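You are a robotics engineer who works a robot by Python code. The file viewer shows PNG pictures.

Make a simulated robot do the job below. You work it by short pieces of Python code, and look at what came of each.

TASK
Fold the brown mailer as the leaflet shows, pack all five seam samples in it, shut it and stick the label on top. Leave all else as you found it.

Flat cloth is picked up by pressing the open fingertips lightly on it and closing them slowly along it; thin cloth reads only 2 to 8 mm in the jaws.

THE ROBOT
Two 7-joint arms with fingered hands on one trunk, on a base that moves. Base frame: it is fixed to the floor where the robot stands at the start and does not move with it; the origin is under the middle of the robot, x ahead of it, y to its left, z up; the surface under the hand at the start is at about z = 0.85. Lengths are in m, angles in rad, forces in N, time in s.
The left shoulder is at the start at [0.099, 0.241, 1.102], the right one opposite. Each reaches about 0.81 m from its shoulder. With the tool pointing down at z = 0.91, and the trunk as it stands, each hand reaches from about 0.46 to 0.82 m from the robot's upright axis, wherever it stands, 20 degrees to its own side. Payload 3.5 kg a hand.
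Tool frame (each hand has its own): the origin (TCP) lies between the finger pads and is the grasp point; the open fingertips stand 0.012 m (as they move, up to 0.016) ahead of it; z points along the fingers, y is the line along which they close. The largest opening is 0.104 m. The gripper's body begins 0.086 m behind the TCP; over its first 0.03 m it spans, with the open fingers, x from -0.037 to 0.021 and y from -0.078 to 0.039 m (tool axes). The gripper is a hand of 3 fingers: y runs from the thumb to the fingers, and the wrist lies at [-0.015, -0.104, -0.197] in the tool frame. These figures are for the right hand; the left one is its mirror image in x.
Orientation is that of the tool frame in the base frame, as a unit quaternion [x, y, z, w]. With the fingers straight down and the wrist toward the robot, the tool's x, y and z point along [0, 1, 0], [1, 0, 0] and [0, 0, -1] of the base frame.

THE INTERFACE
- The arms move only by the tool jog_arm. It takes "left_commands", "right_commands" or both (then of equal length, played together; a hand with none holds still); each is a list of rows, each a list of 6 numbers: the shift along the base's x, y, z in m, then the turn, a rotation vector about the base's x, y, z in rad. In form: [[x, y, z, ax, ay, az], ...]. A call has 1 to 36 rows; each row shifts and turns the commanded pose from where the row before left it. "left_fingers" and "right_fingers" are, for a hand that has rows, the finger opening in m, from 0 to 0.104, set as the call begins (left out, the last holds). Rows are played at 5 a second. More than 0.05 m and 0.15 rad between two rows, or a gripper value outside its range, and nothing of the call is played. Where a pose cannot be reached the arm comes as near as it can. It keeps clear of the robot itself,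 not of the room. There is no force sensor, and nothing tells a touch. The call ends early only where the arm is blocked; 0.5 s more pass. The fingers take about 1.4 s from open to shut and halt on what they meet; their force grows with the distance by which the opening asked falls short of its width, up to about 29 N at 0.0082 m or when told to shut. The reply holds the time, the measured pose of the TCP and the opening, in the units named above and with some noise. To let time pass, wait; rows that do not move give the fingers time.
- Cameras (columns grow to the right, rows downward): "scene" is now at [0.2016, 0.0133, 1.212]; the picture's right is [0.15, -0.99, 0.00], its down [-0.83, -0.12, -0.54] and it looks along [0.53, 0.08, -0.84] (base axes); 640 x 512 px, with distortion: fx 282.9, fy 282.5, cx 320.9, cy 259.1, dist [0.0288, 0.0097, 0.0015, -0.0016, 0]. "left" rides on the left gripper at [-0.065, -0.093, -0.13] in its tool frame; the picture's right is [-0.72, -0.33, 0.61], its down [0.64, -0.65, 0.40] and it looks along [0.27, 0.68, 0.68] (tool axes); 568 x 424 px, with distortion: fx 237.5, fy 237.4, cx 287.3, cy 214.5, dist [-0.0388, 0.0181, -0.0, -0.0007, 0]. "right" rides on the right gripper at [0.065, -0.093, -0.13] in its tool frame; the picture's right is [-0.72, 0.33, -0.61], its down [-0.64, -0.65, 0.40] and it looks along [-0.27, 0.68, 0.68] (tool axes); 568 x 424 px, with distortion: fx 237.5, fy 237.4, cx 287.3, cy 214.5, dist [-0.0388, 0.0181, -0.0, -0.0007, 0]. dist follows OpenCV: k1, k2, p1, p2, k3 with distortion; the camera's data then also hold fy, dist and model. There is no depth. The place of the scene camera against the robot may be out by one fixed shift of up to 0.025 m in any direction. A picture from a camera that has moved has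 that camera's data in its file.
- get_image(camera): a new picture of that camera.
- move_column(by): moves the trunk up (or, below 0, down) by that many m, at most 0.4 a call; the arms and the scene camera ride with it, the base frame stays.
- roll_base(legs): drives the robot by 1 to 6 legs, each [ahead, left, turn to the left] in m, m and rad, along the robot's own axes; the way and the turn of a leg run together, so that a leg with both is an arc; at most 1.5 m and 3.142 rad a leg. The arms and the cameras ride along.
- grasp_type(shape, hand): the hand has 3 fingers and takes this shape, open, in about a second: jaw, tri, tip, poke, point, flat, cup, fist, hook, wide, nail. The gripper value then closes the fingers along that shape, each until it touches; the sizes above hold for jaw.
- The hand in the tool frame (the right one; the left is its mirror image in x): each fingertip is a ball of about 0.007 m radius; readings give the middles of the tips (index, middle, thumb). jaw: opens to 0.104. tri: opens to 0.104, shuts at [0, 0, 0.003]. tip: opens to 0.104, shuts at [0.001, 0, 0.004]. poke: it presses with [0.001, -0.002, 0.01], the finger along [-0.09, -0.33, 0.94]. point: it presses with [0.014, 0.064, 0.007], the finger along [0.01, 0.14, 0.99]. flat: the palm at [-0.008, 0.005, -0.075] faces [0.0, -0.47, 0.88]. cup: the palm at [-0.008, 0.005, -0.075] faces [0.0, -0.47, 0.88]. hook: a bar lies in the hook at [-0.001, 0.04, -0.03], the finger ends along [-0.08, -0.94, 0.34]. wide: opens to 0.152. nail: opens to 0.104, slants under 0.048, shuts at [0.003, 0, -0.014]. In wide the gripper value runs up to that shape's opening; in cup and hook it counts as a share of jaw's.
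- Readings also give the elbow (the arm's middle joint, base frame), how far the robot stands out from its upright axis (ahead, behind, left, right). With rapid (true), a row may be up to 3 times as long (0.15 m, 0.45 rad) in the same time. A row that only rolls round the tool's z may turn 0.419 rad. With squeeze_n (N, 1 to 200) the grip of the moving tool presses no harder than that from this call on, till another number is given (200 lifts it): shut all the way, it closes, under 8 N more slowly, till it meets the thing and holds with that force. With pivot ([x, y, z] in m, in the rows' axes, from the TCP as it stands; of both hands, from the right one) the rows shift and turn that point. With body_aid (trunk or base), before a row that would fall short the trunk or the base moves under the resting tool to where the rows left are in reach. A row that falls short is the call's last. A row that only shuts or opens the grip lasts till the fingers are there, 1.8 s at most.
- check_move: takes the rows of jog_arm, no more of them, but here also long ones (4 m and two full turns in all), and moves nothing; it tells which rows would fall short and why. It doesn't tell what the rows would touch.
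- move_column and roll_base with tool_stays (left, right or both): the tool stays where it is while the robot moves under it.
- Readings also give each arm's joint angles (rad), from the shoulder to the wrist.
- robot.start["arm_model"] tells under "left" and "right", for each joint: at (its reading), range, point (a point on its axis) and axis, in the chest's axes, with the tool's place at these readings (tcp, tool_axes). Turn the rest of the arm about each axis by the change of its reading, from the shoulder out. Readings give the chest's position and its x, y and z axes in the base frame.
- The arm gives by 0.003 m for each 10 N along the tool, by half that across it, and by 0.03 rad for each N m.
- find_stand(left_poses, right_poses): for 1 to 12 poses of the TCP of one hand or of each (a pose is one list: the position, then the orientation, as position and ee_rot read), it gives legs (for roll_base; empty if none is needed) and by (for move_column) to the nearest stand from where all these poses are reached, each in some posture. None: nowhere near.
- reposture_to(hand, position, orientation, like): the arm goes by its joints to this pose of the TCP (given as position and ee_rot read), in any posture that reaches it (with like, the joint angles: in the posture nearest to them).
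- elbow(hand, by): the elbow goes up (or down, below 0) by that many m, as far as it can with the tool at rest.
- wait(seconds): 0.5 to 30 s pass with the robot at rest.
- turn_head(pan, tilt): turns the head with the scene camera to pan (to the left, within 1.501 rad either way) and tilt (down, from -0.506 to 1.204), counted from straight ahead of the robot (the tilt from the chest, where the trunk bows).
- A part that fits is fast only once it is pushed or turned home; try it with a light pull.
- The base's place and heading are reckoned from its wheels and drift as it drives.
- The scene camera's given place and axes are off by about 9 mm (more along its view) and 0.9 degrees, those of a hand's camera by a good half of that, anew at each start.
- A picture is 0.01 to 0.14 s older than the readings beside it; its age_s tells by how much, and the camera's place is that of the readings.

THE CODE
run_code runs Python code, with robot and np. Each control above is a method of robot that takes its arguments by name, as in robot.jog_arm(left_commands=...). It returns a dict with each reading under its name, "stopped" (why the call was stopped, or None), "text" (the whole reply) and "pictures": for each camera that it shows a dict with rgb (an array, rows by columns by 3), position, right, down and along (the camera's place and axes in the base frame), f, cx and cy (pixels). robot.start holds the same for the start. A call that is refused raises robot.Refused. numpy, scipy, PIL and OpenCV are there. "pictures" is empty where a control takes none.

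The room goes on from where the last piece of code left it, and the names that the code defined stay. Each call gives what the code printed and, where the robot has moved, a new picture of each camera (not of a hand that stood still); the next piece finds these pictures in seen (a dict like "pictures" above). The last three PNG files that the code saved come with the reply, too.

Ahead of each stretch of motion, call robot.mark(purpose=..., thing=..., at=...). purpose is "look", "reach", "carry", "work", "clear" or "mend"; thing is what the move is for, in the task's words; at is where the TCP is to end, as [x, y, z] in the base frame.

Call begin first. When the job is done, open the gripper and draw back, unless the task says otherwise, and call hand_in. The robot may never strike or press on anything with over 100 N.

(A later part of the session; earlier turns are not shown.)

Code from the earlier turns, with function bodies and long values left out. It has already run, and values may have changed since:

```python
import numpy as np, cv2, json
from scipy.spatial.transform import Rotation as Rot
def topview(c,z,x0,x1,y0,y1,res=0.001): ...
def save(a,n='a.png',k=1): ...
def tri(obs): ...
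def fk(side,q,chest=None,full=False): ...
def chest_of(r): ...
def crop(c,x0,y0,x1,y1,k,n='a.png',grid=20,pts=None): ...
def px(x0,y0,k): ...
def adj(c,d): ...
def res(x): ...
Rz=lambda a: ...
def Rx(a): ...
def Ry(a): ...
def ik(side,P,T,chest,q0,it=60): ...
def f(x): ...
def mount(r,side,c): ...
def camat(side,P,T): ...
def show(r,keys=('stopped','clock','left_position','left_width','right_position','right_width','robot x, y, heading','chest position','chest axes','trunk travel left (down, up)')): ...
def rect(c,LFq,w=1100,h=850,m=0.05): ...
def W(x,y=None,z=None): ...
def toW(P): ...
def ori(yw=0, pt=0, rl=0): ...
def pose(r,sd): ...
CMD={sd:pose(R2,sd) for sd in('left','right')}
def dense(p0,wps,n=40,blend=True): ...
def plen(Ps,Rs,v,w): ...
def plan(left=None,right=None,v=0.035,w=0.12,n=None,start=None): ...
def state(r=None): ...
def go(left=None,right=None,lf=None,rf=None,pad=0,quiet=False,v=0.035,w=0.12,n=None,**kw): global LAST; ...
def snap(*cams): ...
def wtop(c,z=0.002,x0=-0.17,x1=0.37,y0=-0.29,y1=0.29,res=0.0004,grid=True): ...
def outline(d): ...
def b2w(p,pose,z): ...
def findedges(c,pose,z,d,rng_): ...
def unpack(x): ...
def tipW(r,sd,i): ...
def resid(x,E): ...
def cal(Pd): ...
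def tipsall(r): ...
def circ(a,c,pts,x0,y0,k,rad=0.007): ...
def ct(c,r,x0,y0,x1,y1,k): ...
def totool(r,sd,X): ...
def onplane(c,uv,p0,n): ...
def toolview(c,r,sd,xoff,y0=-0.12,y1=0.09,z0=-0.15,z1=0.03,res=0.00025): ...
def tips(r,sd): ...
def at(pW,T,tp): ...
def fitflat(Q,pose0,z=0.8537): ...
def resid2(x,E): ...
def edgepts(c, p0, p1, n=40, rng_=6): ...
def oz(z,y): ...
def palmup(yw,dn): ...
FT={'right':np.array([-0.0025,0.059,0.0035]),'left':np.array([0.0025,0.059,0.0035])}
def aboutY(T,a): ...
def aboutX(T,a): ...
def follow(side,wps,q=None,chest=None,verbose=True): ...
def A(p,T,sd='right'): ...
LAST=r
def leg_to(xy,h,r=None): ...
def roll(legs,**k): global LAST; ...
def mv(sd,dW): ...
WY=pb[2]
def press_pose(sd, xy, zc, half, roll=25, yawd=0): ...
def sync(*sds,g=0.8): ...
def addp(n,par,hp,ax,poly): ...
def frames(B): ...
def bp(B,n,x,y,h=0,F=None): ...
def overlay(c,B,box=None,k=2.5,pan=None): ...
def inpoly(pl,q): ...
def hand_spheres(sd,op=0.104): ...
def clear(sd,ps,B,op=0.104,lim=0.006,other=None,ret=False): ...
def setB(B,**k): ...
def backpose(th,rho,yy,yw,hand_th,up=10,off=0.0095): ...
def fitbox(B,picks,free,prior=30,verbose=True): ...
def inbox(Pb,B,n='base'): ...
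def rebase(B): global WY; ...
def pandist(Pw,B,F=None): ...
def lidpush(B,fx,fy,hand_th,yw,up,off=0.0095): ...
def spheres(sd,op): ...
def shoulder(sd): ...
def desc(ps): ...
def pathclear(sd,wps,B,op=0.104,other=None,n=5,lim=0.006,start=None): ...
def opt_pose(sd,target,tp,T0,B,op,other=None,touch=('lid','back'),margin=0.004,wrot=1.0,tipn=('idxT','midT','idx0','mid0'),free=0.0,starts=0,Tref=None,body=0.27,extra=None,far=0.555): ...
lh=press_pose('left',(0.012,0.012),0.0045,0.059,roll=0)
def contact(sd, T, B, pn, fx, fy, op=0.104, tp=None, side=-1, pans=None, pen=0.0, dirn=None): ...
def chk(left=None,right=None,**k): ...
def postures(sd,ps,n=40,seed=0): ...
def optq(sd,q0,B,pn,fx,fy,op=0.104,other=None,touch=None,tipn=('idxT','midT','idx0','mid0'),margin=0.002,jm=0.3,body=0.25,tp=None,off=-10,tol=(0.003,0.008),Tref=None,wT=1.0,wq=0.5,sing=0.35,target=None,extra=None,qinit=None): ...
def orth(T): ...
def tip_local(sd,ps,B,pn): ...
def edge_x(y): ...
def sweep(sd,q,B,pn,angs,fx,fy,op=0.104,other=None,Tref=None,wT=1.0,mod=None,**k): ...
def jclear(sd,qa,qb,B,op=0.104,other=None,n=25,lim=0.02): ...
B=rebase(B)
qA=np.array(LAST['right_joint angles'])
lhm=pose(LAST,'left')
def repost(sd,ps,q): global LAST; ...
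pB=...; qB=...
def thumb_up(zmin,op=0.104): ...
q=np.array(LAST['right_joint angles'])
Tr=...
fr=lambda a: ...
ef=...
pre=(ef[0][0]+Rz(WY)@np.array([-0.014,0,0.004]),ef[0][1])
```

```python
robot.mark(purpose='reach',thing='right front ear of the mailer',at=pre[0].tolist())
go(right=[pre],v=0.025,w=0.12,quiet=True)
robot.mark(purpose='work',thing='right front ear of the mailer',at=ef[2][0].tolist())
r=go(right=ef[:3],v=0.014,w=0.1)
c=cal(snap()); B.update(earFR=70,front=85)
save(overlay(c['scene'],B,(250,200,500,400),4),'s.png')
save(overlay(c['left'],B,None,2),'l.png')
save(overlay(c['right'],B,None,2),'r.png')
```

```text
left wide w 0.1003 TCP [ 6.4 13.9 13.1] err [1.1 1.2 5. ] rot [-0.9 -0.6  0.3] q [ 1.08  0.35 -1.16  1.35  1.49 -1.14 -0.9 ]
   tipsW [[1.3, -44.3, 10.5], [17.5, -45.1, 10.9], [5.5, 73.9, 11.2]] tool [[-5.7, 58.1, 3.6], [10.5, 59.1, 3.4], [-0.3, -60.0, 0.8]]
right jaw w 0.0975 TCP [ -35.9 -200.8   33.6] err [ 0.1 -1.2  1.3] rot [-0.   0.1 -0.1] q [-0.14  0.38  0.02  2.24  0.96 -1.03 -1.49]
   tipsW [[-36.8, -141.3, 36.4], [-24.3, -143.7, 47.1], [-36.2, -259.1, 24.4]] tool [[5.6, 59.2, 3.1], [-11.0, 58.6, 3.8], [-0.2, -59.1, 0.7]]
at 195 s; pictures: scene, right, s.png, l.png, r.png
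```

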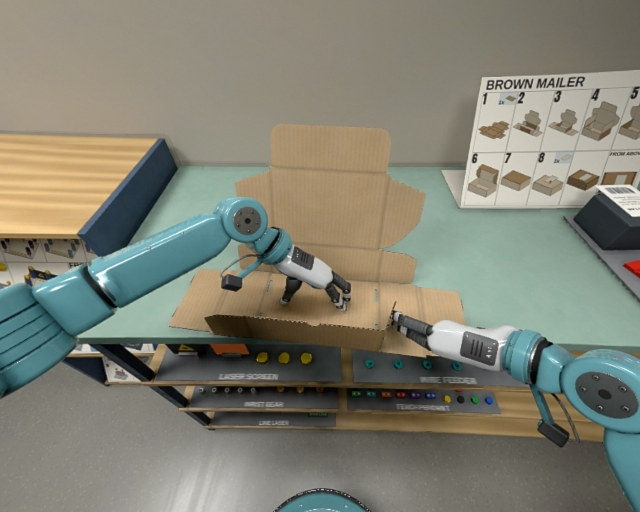

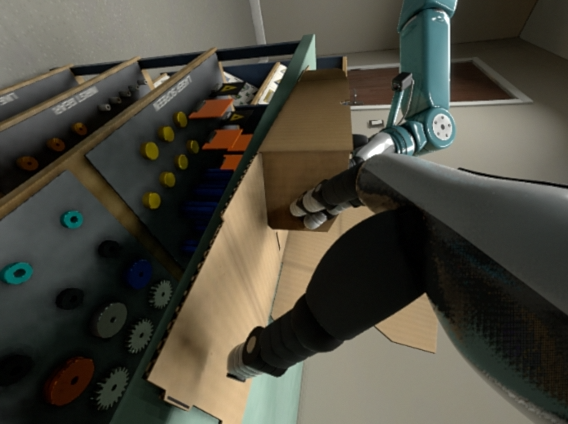

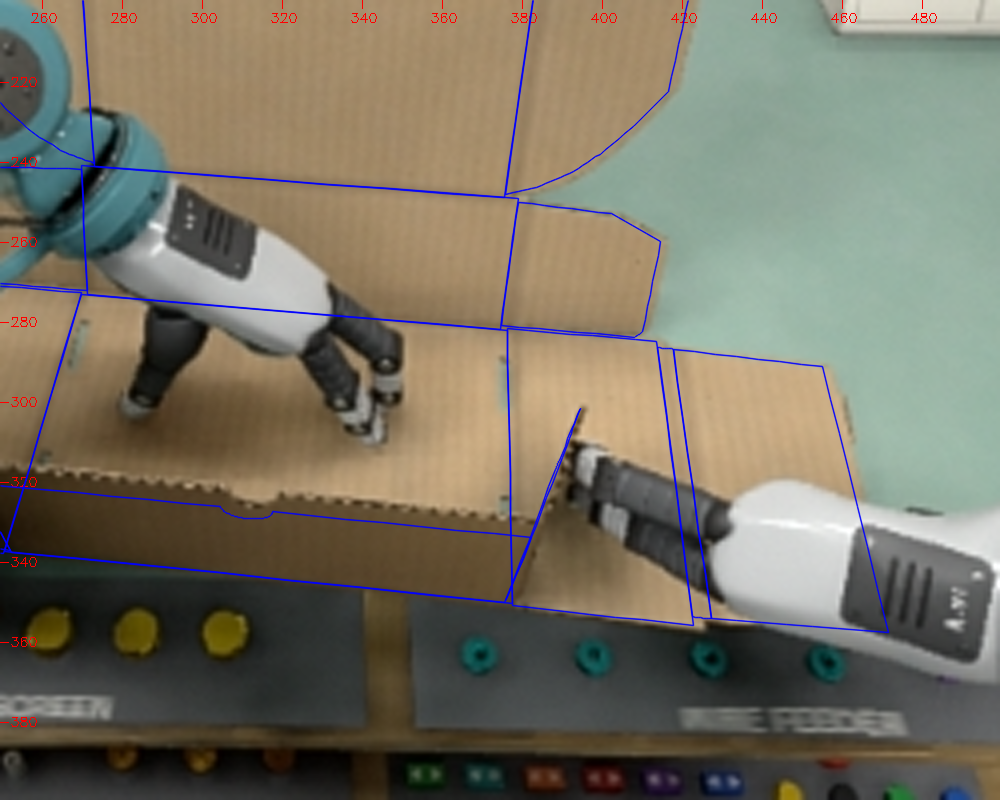

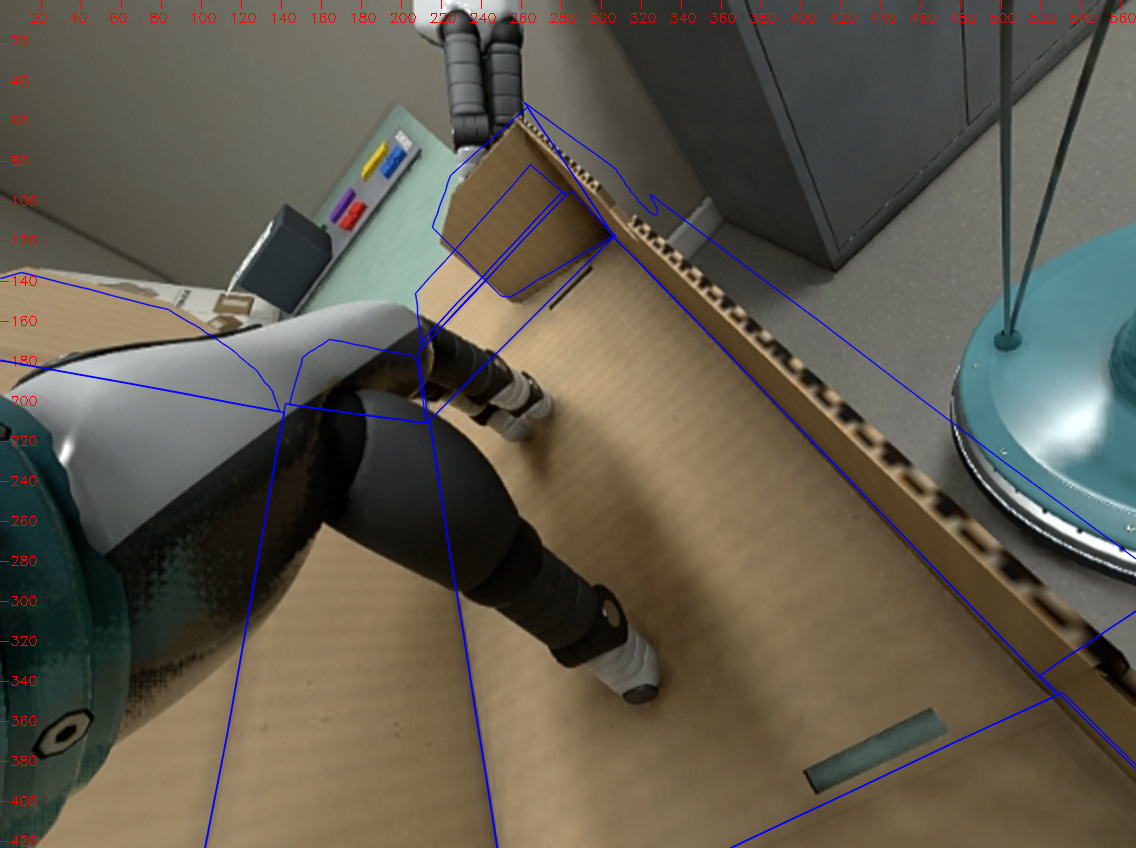

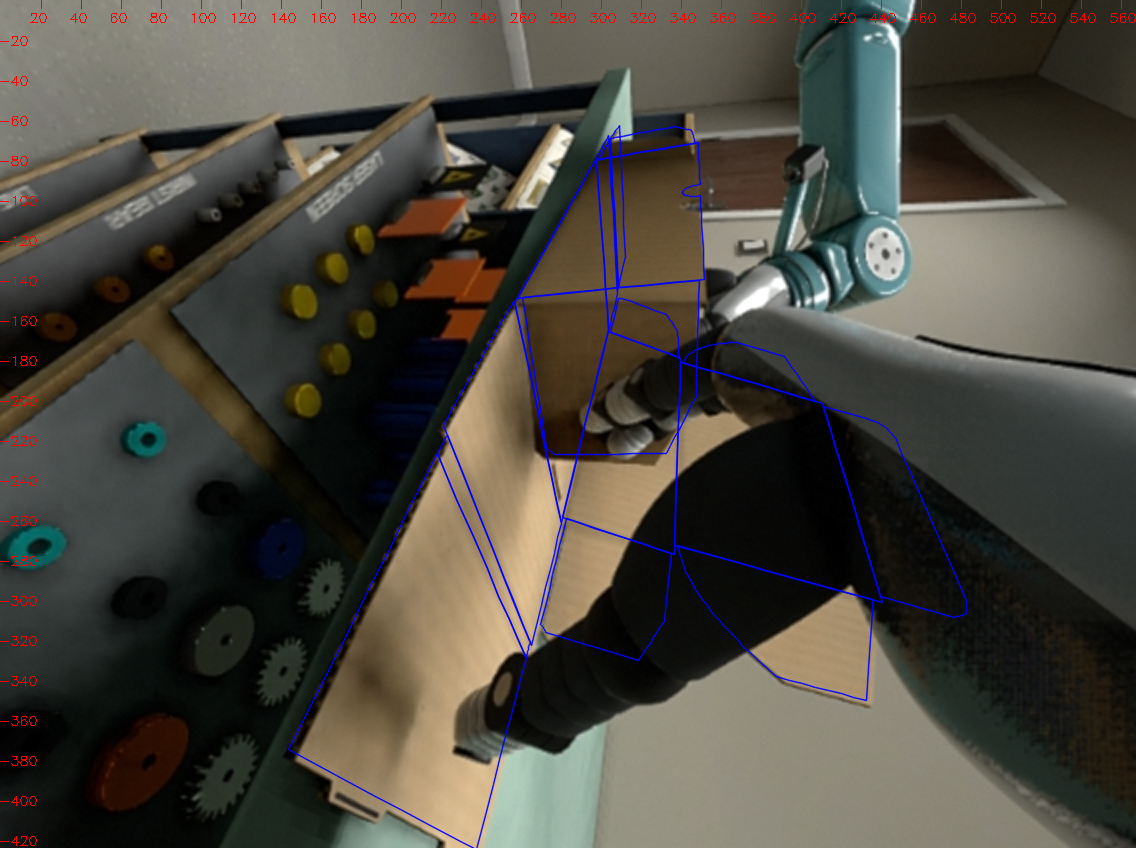

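```python
robot.mark(purpose='work',thing='right front ear of the mailer',at=ef[-1][0].tolist())
r=go(right=ef[3:],v=0.014,w=0.1)
c=cal(snap()); B.update(earFR=148,front=78)
save(overlay(c['scene'],B,(250,200,500,400),4),'s.png')
save(overlay(c['left'],B,None,2),'l.png')
save(overlay(c['right'],B,None,2),'r.png')
```

```text
left wide w 0.1003 TCP [ 6.3 14.  13.2] err [1.  1.3 5.1] rot [-1.1 -0.4  0.1] q [ 1.08  0.36 -1.16  1.35  1.49 -1.14 -0.9 ]
   tipsW [[1.1, -44.2, 10.8], [17.3, -45.0, 11.1], [5.5, 74.0, 11.2]] tool [[-5.7, 58.1, 3.6], [10.5, 59.1, 3.4], [-0.3, -60.0, 0.8]]
right jaw w 0.0945 TCP [ -19.5 -123.8   42.2] err [-0.2  1.  -0.3] rot [ 0.3  0.  -0.1] q [ 0.82  0.35 -0.56  1.4   1.41 -1.79 -1.3 ]
   tipsW [[-55.6, -75.3, 47.2], [-39.6, -67.6, 44.2], [10.1, -174.5, 35.0]] tool [[6.9, 60.3, 2.0], [-11.0, 58.6, 3.8], [-0.2, -59.1, 0.7]]
at 202 s; pictures: scene, right, s.png, l.png, r.png
```

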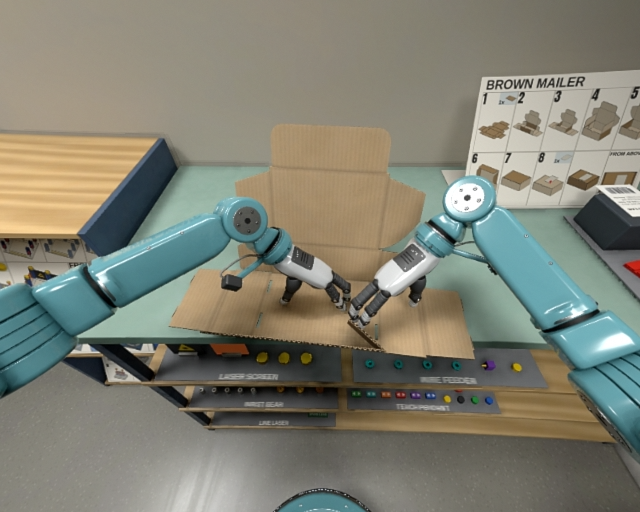

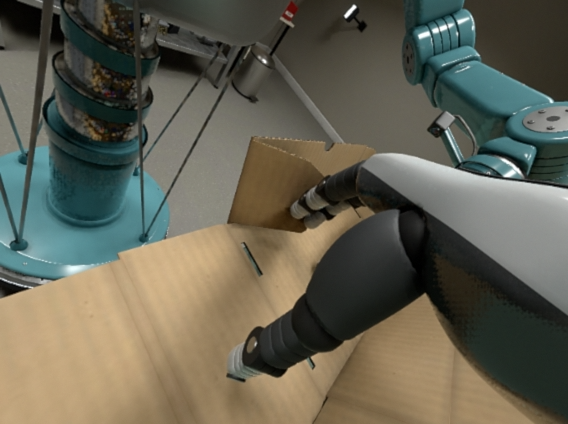

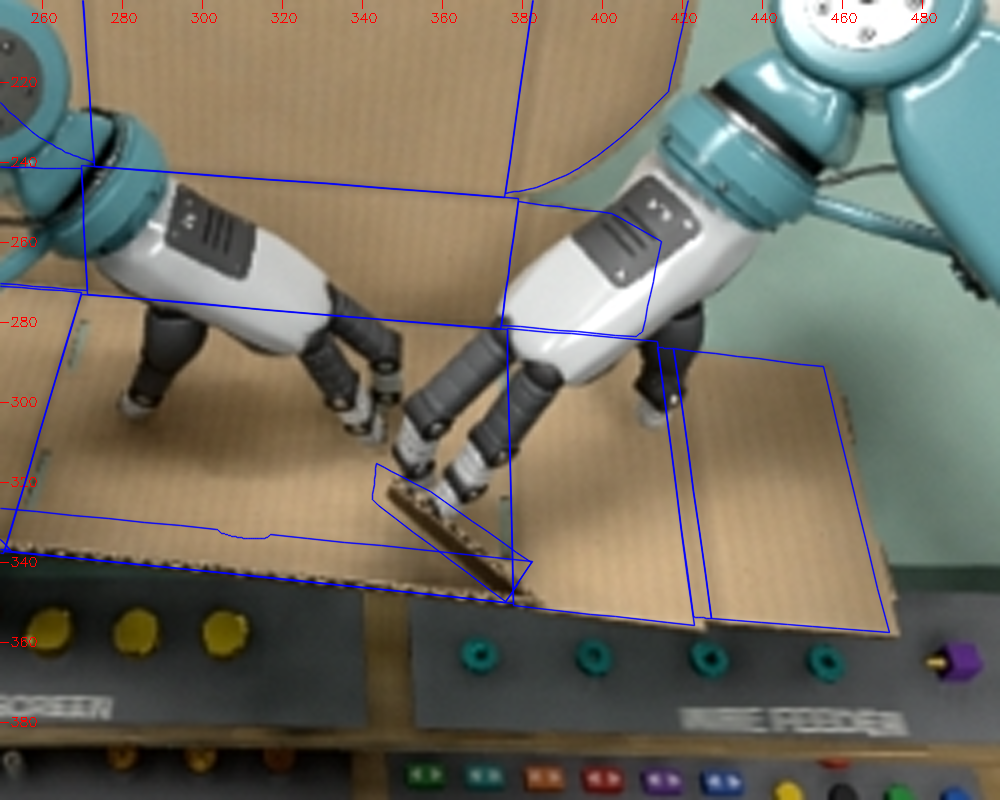

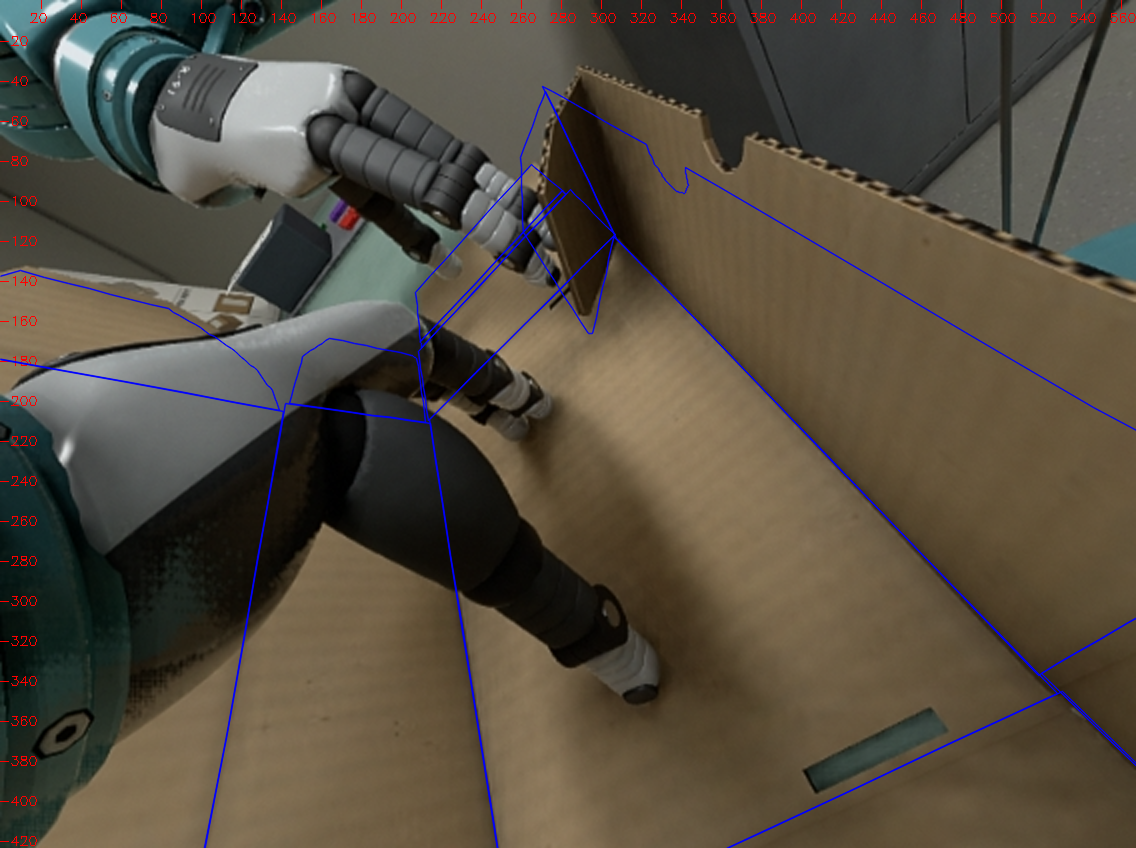

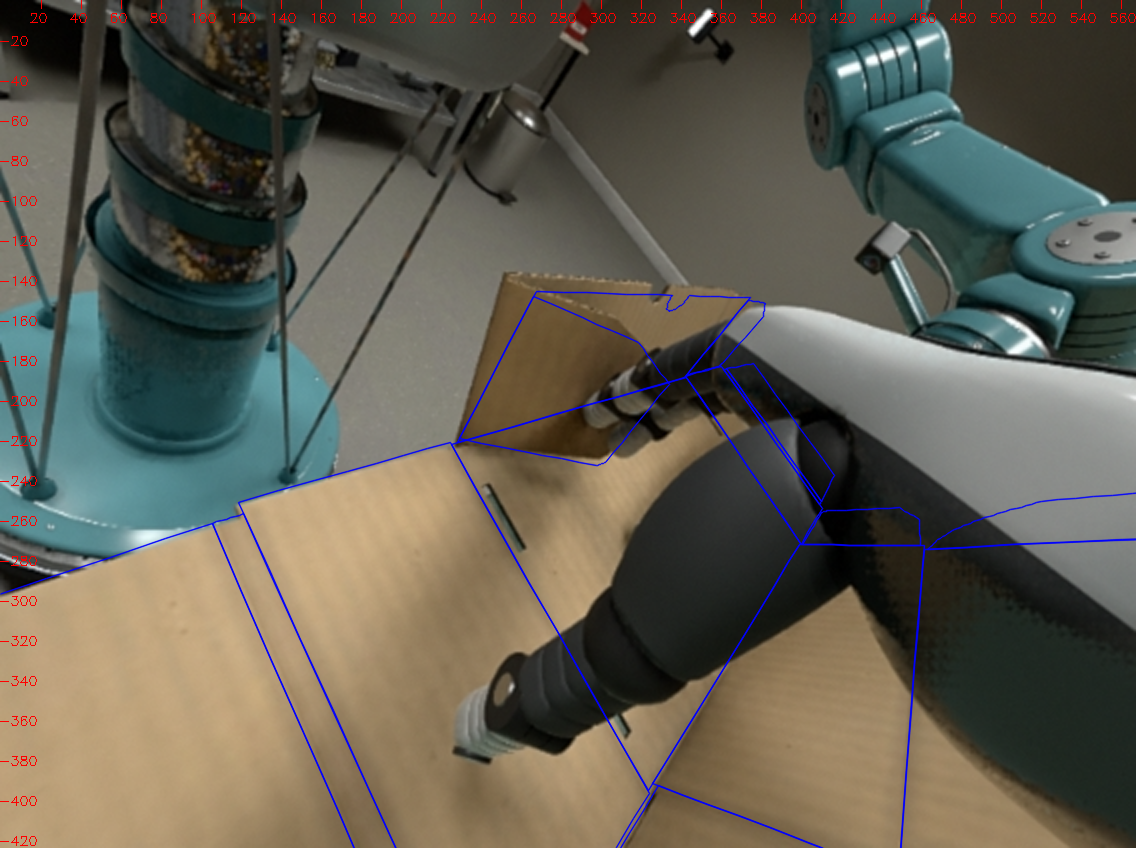

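```python
Bb=dict(B); Bb.update(earFR=82,front=79)
lh2=press_pose('left',(0.0,0.045),0.0045,0.059,roll=0)
print(desc(lh2),desc(lh))
bk=lambda a:{'back':np.interp(a,[0,35,70,100,125,150],[69,78,78,70,63,58])}
Tr=[oz([0.0,0.7,-0.7],[0.3,0.7,0.7]),oz([0.1,0.6,-0.8],[0.3,0.8,0.6]),oz([0.2,0.4,-0.9],[0.3,0.9,0.3]),oz([0.3,0.3,-0.9],[0.3,0.9,0.3]),oz([0.3,0.2,-0.9],[0.3,0.9,0.3]),oz([0.4,0.1,-0.9],[0.4,0.9,0.3])]
for op in (0.104,0.06):
    tp=np.array([-0.0025,0.007+op/2,0.0035])
    eb,qe=sweep('right',np.array(LAST['right_joint angles']),Bb,'earBR',[0,35,70,100,125,150],110,-168,op=op,tp=tp,other=(lh2,0.104),Tref=Tr,wT=1.5,wq=0.3,mod=bk,extra=thumb_up(0.02,op),margin=0.004)
```

```text
('P', [3.0, 45.0, 8.0], 'z', [0.0, -0.0, -1.0], 'y', [0.05, -1.0, 0.0]) ('P', [5.0, 13.0, 8.0], 'z', [-0.0, -0.0, -1.0], 'y', [0.01, -1.0, 0.0])
0 16.1 ('P', [112.0, -220.0, 31.0], 'z', [0.75, 0.5, -0.43], 'y', [-0.53, 0.84, 0.06]) [ 0.46  0.39  0.03  1.31  1.58 -1.36 -2.62] [ 110.  -168.     4.8] [('earBR', 'midT', -2.6), ('bench', 'cam', 4.0)]
35 4.0 ('P', [89.0, -222.0, 32.0], 'z', [0.57, 0.66, -0.49], 'y', [-0.68, 0.71, 0.18]) [ 0.59  0.43 -0.03  1.09  1.68 -1.6  -2.64] [ 110.5 -183.8  -11.2] [('earBR', 'mid0', 0.7), ('bench', 'cam', 4.1)]
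70 1.0 ('P', [57.0, -198.0, 35.0], 'z', [0.33, 0.37, -0.87], 'y', [-0.41, 0.89, 0.22]) [ 0.57  0.44 -0.15  1.43  1.43 -1.56 -1.8 ] [ 110.3 -168.5  -12.1] [('earBR', 'midT', 3.0)]
100 0.1 ('P', [26.0, -170.0, 39.0], 'z', [0.13, 0.28, -0.95], 'y', [0.11, 0.95, 0.29]) [ 0.45  0.43 -0.15  1.68  1.29 -1.42 -1.09] [ 110. -168.  -10.] [('earBR', 'midT', 0.8)]
125 0.0 ('P', [27.0, -143.0, 40.0], 'z', [0.29, 0.23, -0.93], 'y', [0.27, 0.91, 0.31]) [ 0.3   0.33 -0.14  1.9   1.   -1.24 -0.92] [ 110. -168.  -10.] [('earBR', 'midT', -0.1)]
150 0.0 ('P', [38.0, -123.0, 37.0], 'z', [0.43, 0.09, -0.9], 'y', [0.36, 0.9, 0.26]) [ 0.27  0.29 -0.26  1.99  0.67 -1.12 -0.77] [ 110.  -168.   -10.4] [('earBR', 'midT', -0.6)]
0 16.1 ('P', [103.0, -200.0, 32.0], 'z', [0.68, 0.58, -0.45], 'y', [-0.61, 0.78, 0.09]) [ 0.51  0.35  0.03  1.25  1.56 -1.46 -2.63] [ 107.  -150.7   18.2] [('earBR', 'midT', -2.7), ('bench', 'cam', 4.4)]
35 4.3 ('P', [77.0, -205.0, 32.0], 'z', [0.4, 0.74, -0.54], 'y', [-0.73, 0.62, 0.29]) [ 0.71  0.38 -0.05  0.91  1.64 -1.77 -2.61] [ 113.5 -183.5   10. ] [('earBR', 'mid0', 1.5), ('bench', 'cam', 3.9)]
70 1.2 ('P', [53.0, -174.0, 34.0], 'z', [0.4, 0.61, -0.69], 'y', [-0.55, 0.76, 0.35]) [ 0.52  0.35 -0.03  1.32  1.56 -1.6  -2.15] [ 115.7 -175.8    8.5] [('earBR', 'midT', 2.6)]
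100 0.1 ('P', [28.0, -147.0, 39.0], 'z', [0.2, 0.43, -0.88], 'y', [0.12, 0.88, 0.46]) [ 0.36  0.28 -0.01  1.68  1.31 -1.38 -1.22] [ 120.4 -172.3    8.7] [('earBR', 'idxT', 0.8)]
125 0.0 ('P', [33.0, -123.0, 46.0], 'z', [0.3, 0.24, -0.92], 'y', [0.27, 0.91, 0.32]) [ 0.32  0.2  -0.09  1.89  0.92 -1.32 -0.96] [ 119.1 -177.7    7.5] [('earBR', 'midT', -0.1)]
150 0.0 ('P', [45.0, -102.0, 42.0], 'z', [0.43, 0.11, -0.9], 'y', [0.4, 0.87, 0.3]) [ 0.26  0.08 -0.17  1.97  0.56 -1.18 -0.85] [ 120.2 -182.5    2.9] [('earBR', 'midT', -0.5)]
at 202 s; pictures: none, as the robot has not moved
```

```python
def sweep(sd,q,B,pn,angs,fx,fy,op=0.104,other=None,Tref=None,wT=1.0,mod=None,tp=None,off=-10,**k):
    out=[]; tp=np.array([FT[sd][0],0.007+op/2,0.0035]) if tp is None else tp; chs=chest_of(LAST)
    for i,a in enumerate(angs):
        B2=dict(B)
        if isinstance(a,dict): B2.update(a)
        else: B2[pn]=a
        if mod: B2.update(mod(a))
        Tr=Tref[i] if isinstance(Tref,list) else Tref; fxi=fx[i] if np.ndim(fx) else fx; fyi=fy[i] if np.ndim(fy) else fy
        P0=W(bp(B2,pn,fxi,fyi,off*1.3))-Tr@tp; qi,e=ik(sd,P0,Tr,chs,q,60)
        q,ps,co=optq(sd,q,B2,pn,fxi,fyi,op=op,other=other,Tref=Tr,wT=wT,tp=tp,qinit=qi,off=off,**k)
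        F=frames(B2); tl=((toW(ps[0]+ps[1]@tp)-F[pn][1])@F[pn][0]*1000).round()
        print(a,round(co,1),desc(ps),q.round(2),tl,clear(sd,ps,B2,op,0.006,other=other))
        out.append(ps)
    return out,q
Tr=[oz([-0.3,0.65,-0.7],[0.8,0.55,0.2]),oz([-0.15,0.55,-0.8],[0.6,0.7,0.3]),oz([0.0,0.4,-0.9],[0.4,0.85,0.3]),oz([0.15,0.3,-0.95],[0.3,0.9,0.3]),oz([0.29,0.23,-0.93],[0.3,0.9,0.3]),oz([0.4,0.1,-0.9],[0.36,0.9,0.3])]
eb,qe=sweep('right',np.array(LAST['right_joint angles']),Bb,'earBR',[0,35,70,100,125,152],110,-168,other=(lh2,0.104),Tref=Tr,wT=2,wq=0.3,mod=bk,extra=thumb_up(0.02),margin=0.004)
```

```text
0 0.7 ('P', [53.0, -202.0, 45.0], 'z', [-0.57, 0.66, -0.49], 'y', [0.81, 0.55, -0.19]) [ 0.71  0.48 -0.23  1.05  1.55 -1.51 -0.08] [ 110. -168.  -12.] [('earBR', 'idxT', -0.9)]
35 1.4 ('P', [17.0, -202.0, 32.0], 'z', [-0.45, 0.77, -0.46], 'y', [0.79, 0.58, 0.19]) [ 0.49  0.49 -0.15  1.14  1.83 -1.41 -0.49] [ 110. -168.  -13.] [('earBR', 'idxT', -1.2)]
70 0.8 ('P', [11.0, -196.0, 36.0], 'z', [-0.35, 0.4, -0.85], 'y', [0.42, 0.88, 0.24]) [ 0.61  0.59 -0.35  1.36  1.65 -1.44 -0.74] [ 110. -168.  -13.] [('earBR', 'idxT', -1.0)]
100 0.0 ('P', [19.0, -169.0, 39.0], 'z', [0.08, 0.28, -0.96], 'y', [0.22, 0.93, 0.29]) [ 0.47  0.62 -0.35  1.73  1.41 -1.19 -0.89] [ 110. -168.  -10.] [('earBR', 'idxT', 0.7)]
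125 0.0 ('P', [26.0, -143.0, 40.0], 'z', [0.28, 0.23, -0.93], 'y', [0.28, 0.91, 0.31]) [ 0.37  0.56 -0.35  1.9   1.12 -1.03 -0.77] [ 110. -168.  -10.] [('earBR', 'midT', -0.1)]
152 0.0 ('P', [38.0, -121.0, 37.0], 'z', [0.43, 0.07, -0.9], 'y', [0.39, 0.89, 0.25]) [ 0.32  0.41 -0.4   2.    0.62 -1.02 -0.58] [ 110. -168.  -10.] [('earBR', 'midT', -0.6)]
at 202 s; pictures: none, as the robot has not moved
```

```python
lhm=pose(LAST,'left')
for a in (35,70,100,112,125,140,152):
    B2=dict(Bb); B2['earBR']=a; B2.update(bk(a)); B2['back']+=8
    print(a,clear('left',lhm,B2,0.104,0.025))
for a,p in zip([0,35,70,100,125,152],eb): print(a,clear('right',p,Bb,0.104,0.02,other=(lhm,0.104)))
def shift(p,d): return (p[0]+Rz(WY)@np.array(d,float),p[1])
more=shift(ef[-1],[-0.007,0.005,0.002])
w1=at([-0.005,-0.145,0.04],ef[2][1],FT['right'])
w2=at([0.05,-0.20,0.04],oz([-0.1,0.5,-0.85],[0.5,0.8,0.3]),FT['right'])
w3=shift(eb[0],[0.008,-0.036,0.0]); w4=shift(eb[0],[0.010,-0.004,-0.002])
pathclear('right',[w1,w2,w3,w4],Bb,start=ef[3],other=(lhm,0.104),n=6)
chk(right=[more,ef[4],ef[3],w1,w2,w3,w4]+eb[:2],v=0.025,w=0.12);
```

```text
35 [('base', 'thT', 0.3), ('lid', 'wrist', 13.4), ('tuck', 'wrist', 17.1), ('wingL', 'wrist', 11.3), ('bench', 'thT', 2.5)]
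70 [('base', 'thT', 0.3), ('lid', 'wrist', 13.4), ('tuck', 'wrist', 17.1), ('wingL', 'wrist', 11.3), ('bench', 'thT', 2.5)]
100 [('base', 'thT', 0.3), ('bench', 'thT', 2.5)]
112 [('base', 'thT', 0.3), ('bench', 'thT', 2.5)]
125 [('base', 'thT', 0.3), ('earBR', 'mid1', 16.9), ('bench', 'thT', 2.5)]
140 [('base', 'thT', 0.3), ('earBR', 'mid1', 10.3), ('bench', 'thT', 2.5)]
152 [('base', 'thT', 0.3), ('earBR', 'mid1', 18.7), ('bench', 'thT', 2.5)]
0 [('earBR', 'idxT', -2.3), ('bench', 'midT', 15.5)]
35 [('earBR', 'mid1', 5.5), ('innerR', 'thT', 10.3), ('bench', 'thT', 12.5)]
70 [('innerR', 'thT', 10.2), ('bench', 'thT', 12.4)]
100 [('stripR', 'thT', 19.3), ('innerR', 'thT', 10.3), ('bench', 'thT', 12.5)]
125 [('sideR', 'thT', 10.3), ('stripR', 'thT', 10.3), ('innerR', 'thT', 11.5), ('bench', 'thT', 12.5)]
152 [('back', 'midT', 17.0), ('sideR', 'thT', 10.3), ('bench', 'thT', 12.5), ('other', 'idx1', 13.2)]
0.0 [('earFR', 'mid1', -7.9)]
0.2 [('earFR', 'idx1', -7.8)]
0.3 [('earFR', 'mid0', -7.1)]
0.5 [('earFR', 'midT', -2.4)]
0.7 [('earFR', 'idxT', 3.0)]
1.2 [('innerR', 'thT', 5.2)]
1.3 [('innerR', 'thT', -0.7), ('bench', 'thT', 1.5)]
1.5 [('innerR', 'thT', -5.6), ('bench', 'thT', -3.4)]
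1.7 [('innerR', 'thT', -3.6), ('bench', 'thT', -7.1)]
1.8 [('innerR', 'thT', 0.8), ('bench', 'thT', -7.5)]
2.0 [('innerR', 'thT', 4.9), ('bench', 'thT', -7.5)]
2.2 [('innerR', 'thT', 1.4), ('bench', 'thT', -2.7)]
2.3 [('innerR', 'thT', 5.4)]
2.7 [('earBR', 'idxT', 5.5)]
every row is in reach
at 204 s; pictures: scene
```

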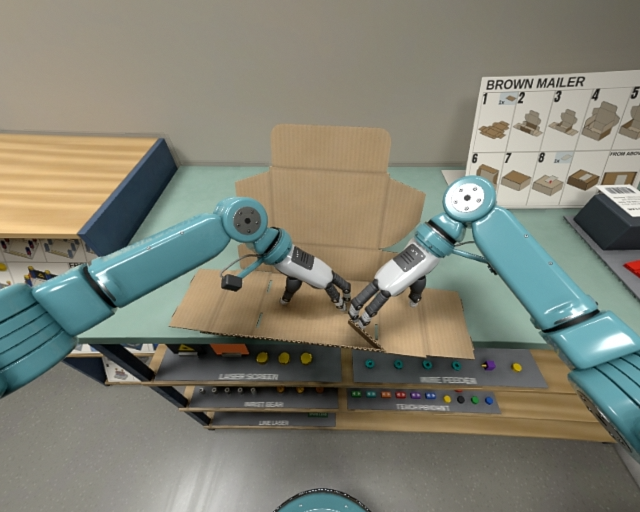

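```python
w1=at([-0.012,-0.145,0.052],oz([0.3,0.26,-0.9],[0,1,0.2]),FT['right'])
w2=at([0.045,-0.203,0.048],oz([-0.2,0.5,-0.8],[0.55,0.8,0.1]),FT['right'])
w2=at([0.045,-0.203,0.048],Rot.from_rotvec(0.6*Rot.from_matrix(eb[0][1]@w1[1].T).as_rotvec()).as_matrix()@w1[1],FT['right'])
w3=shift(eb[0],[0.008,-0.040,0.002])
pathclear('right',[w2,w3,w4],Bb,start=w1,other=(lhm,0.104),n=6)
robot.mark(purpose='work',thing='right front ear of the mailer',at=more[0].tolist())
go(right=[more],v=0.008,quiet=True)
robot.mark(purpose='reach',thing='right back ear of the mailer',at=w4[0].tolist())
r=go(right=[ef[4],ef[3],w1,w2,w3,w4],v=0.025,w=0.12)
c=cal(snap()); B.update(earFR=82,front=79)
save(overlay(c['scene'],B,(250,200,500,400),4),'s.png')
save(overlay(c['left'],B,None,2),'l.png')
save(overlay(c['right'],B,None,2),'r.png')
```

```text
left wide w 0.1003 TCP [ 6.3 14.  13.2] err [1.  1.3 5.1] rot [-1.1 -0.4  0.1] q [ 1.08  0.36 -1.16  1.35  1.49 -1.14 -0.9 ]
   tipsW [[1.1, -44.2, 10.8], [17.3, -45.0, 11.1], [5.5, 74.0, 11.2]] tool [[-5.7, 58.1, 3.6], [10.5, 59.1, 3.4], [-0.3, -60.0, 0.8]]
right jaw w 0.0949 TCP [  63.9 -205.1   42.7] err [ 0.9  0.7 -0.4] rot [-0.3 -0.   0.1] q [ 0.78  0.49 -0.3   0.96  1.6  -1.49 -0.12]
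   tipsW [[108.6, -167.1, 35.6], [110.9, -176.0, 20.0], [15.6, -237.3, 53.8]] tool [[7.1, 58.6, 3.1], [-11.0, 58.6, 3.8], [-0.2, -59.1, 0.7]]
at 214 s; pictures: scene, right, s.png, l.png, r.png
```

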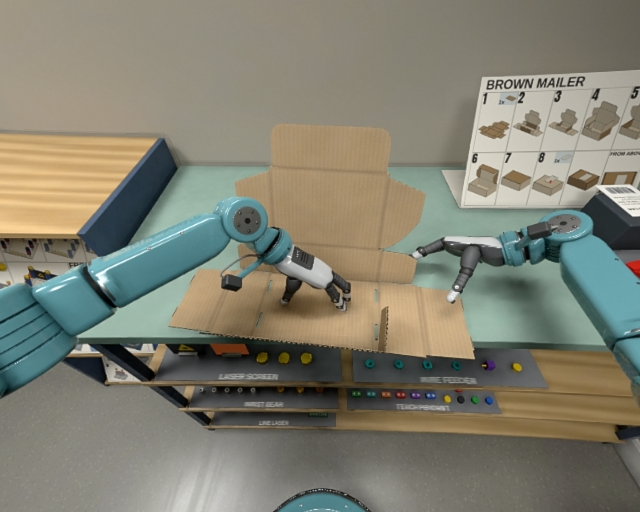

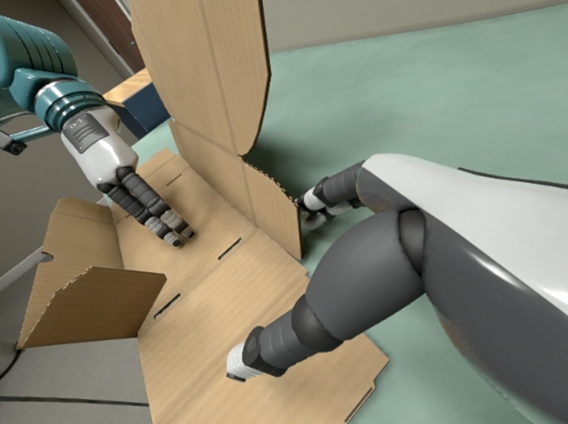

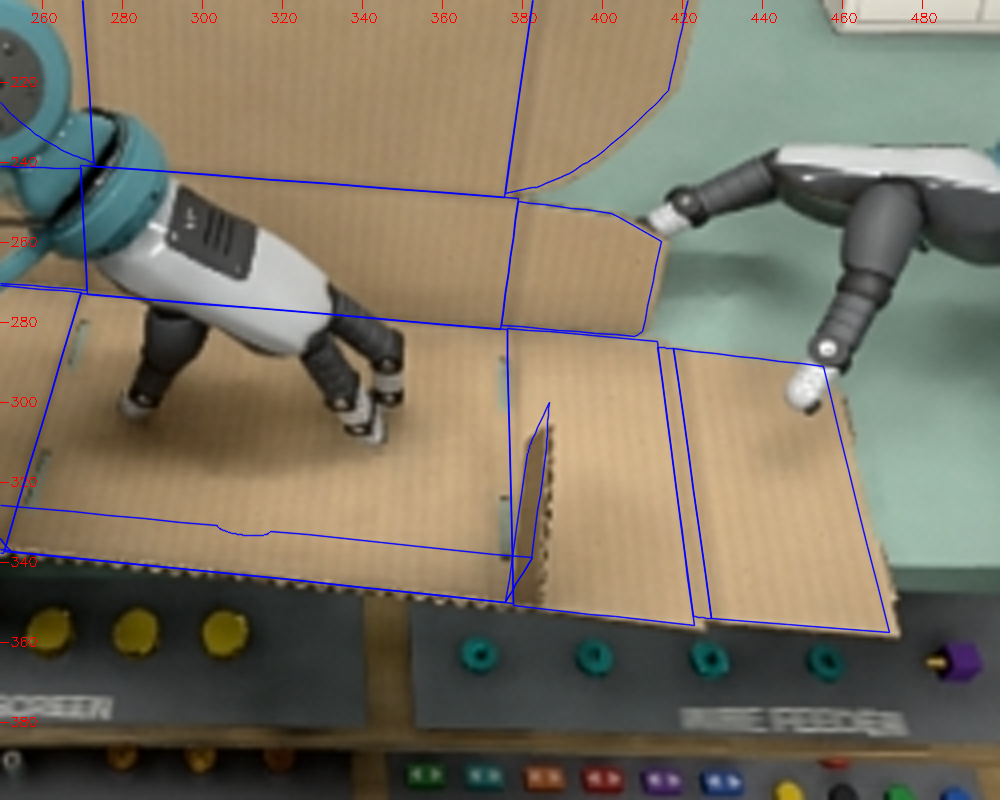

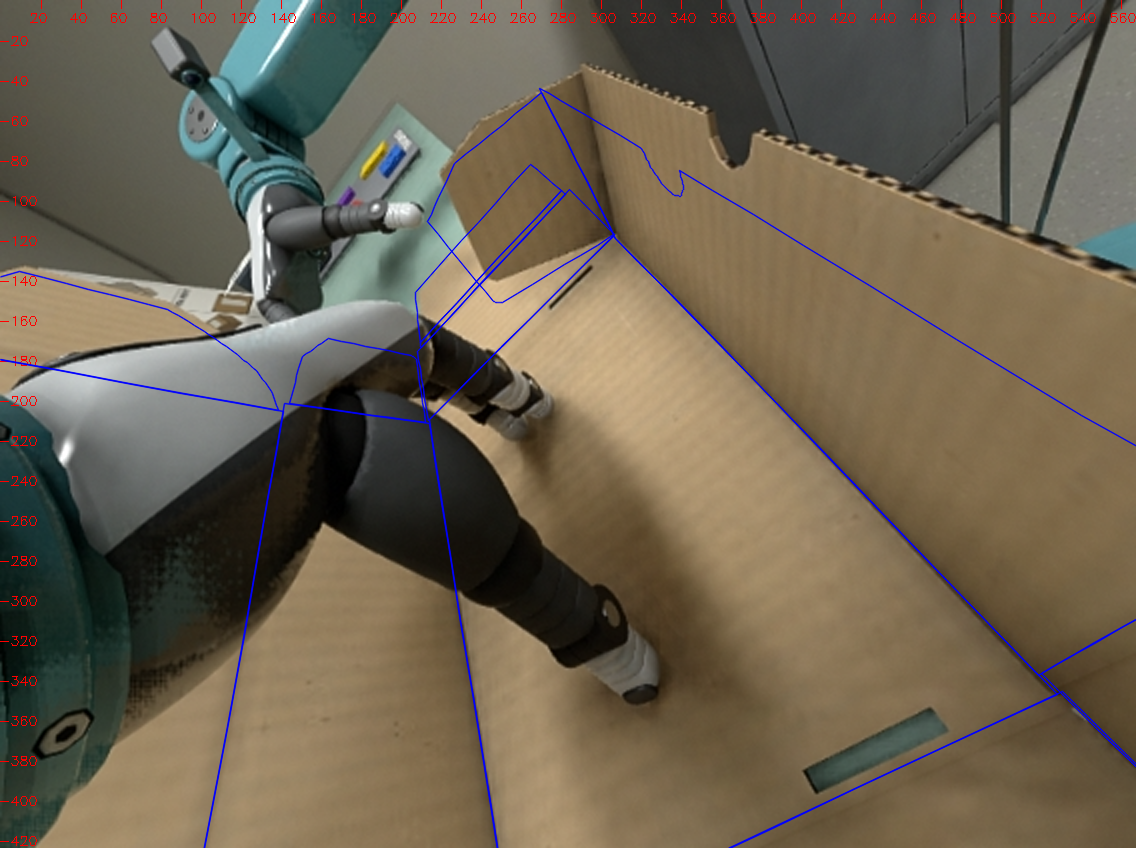

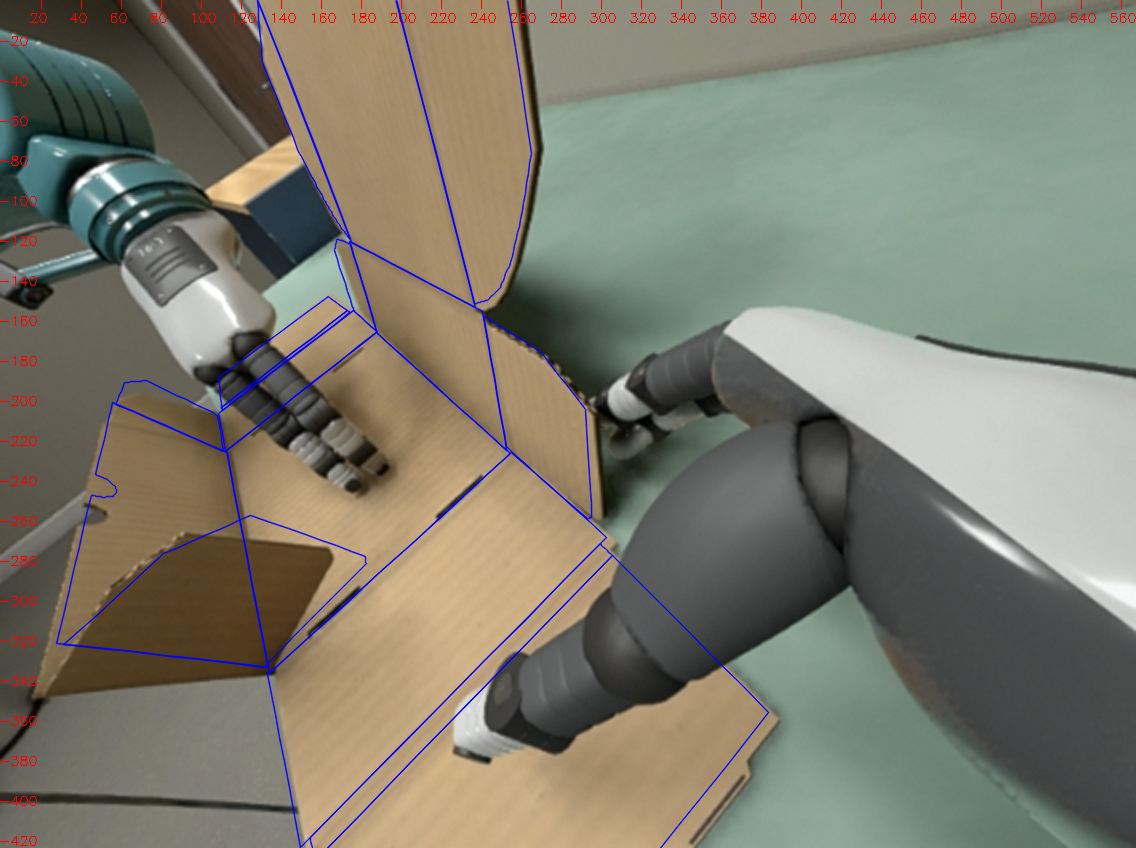

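```python
B.update(front=64,earFR=83)
robot.mark(purpose='work',thing='right back ear of the mailer',at=eb[3][0].tolist())
r=go(right=eb[:4],v=0.014,w=0.1)
c=cal(snap()); B.update(earBR=100,back=75)
save(overlay(c['scene'],B,(220,100,500,400),3),'s.png')
save(overlay(c['right'],B,None,2),'r.png')
```

```text
left wide w 0.1003 TCP [ 5.6 12.7 12.1] err [ 0.3 -0.1  4. ] rot [-1.1 -0.6 -0.1] q [ 1.08  0.35 -1.16  1.35  1.49 -1.14 -0.9 ]
   tipsW [[0.2, -45.5, 9.6], [16.4, -46.4, 10.0], [5.1, 72.7, 10.1]] tool [[-5.7, 58.1, 3.6], [10.5, 59.1, 3.4], [-0.3, -60.0, 0.8]]
right jaw w 0.0967 TCP [  20.2 -169.3   40.2] err [ 1.1 -0.5  0.9] rot [ 0.2 -0.1  0. ] q [ 0.45  0.55 -0.27  1.73  1.36 -1.26 -0.91]
   tipsW [[27.3, -114.1, 53.4], [44.7, -115.1, 53.9], [7.3, -224.0, 21.9]] tool [[6.0, 56.7, 3.8], [-11.1, 59.8, 4.6], [-0.2, -59.1, 0.7]]
at 221 s; pictures: scene, right, s.png, r.png
```

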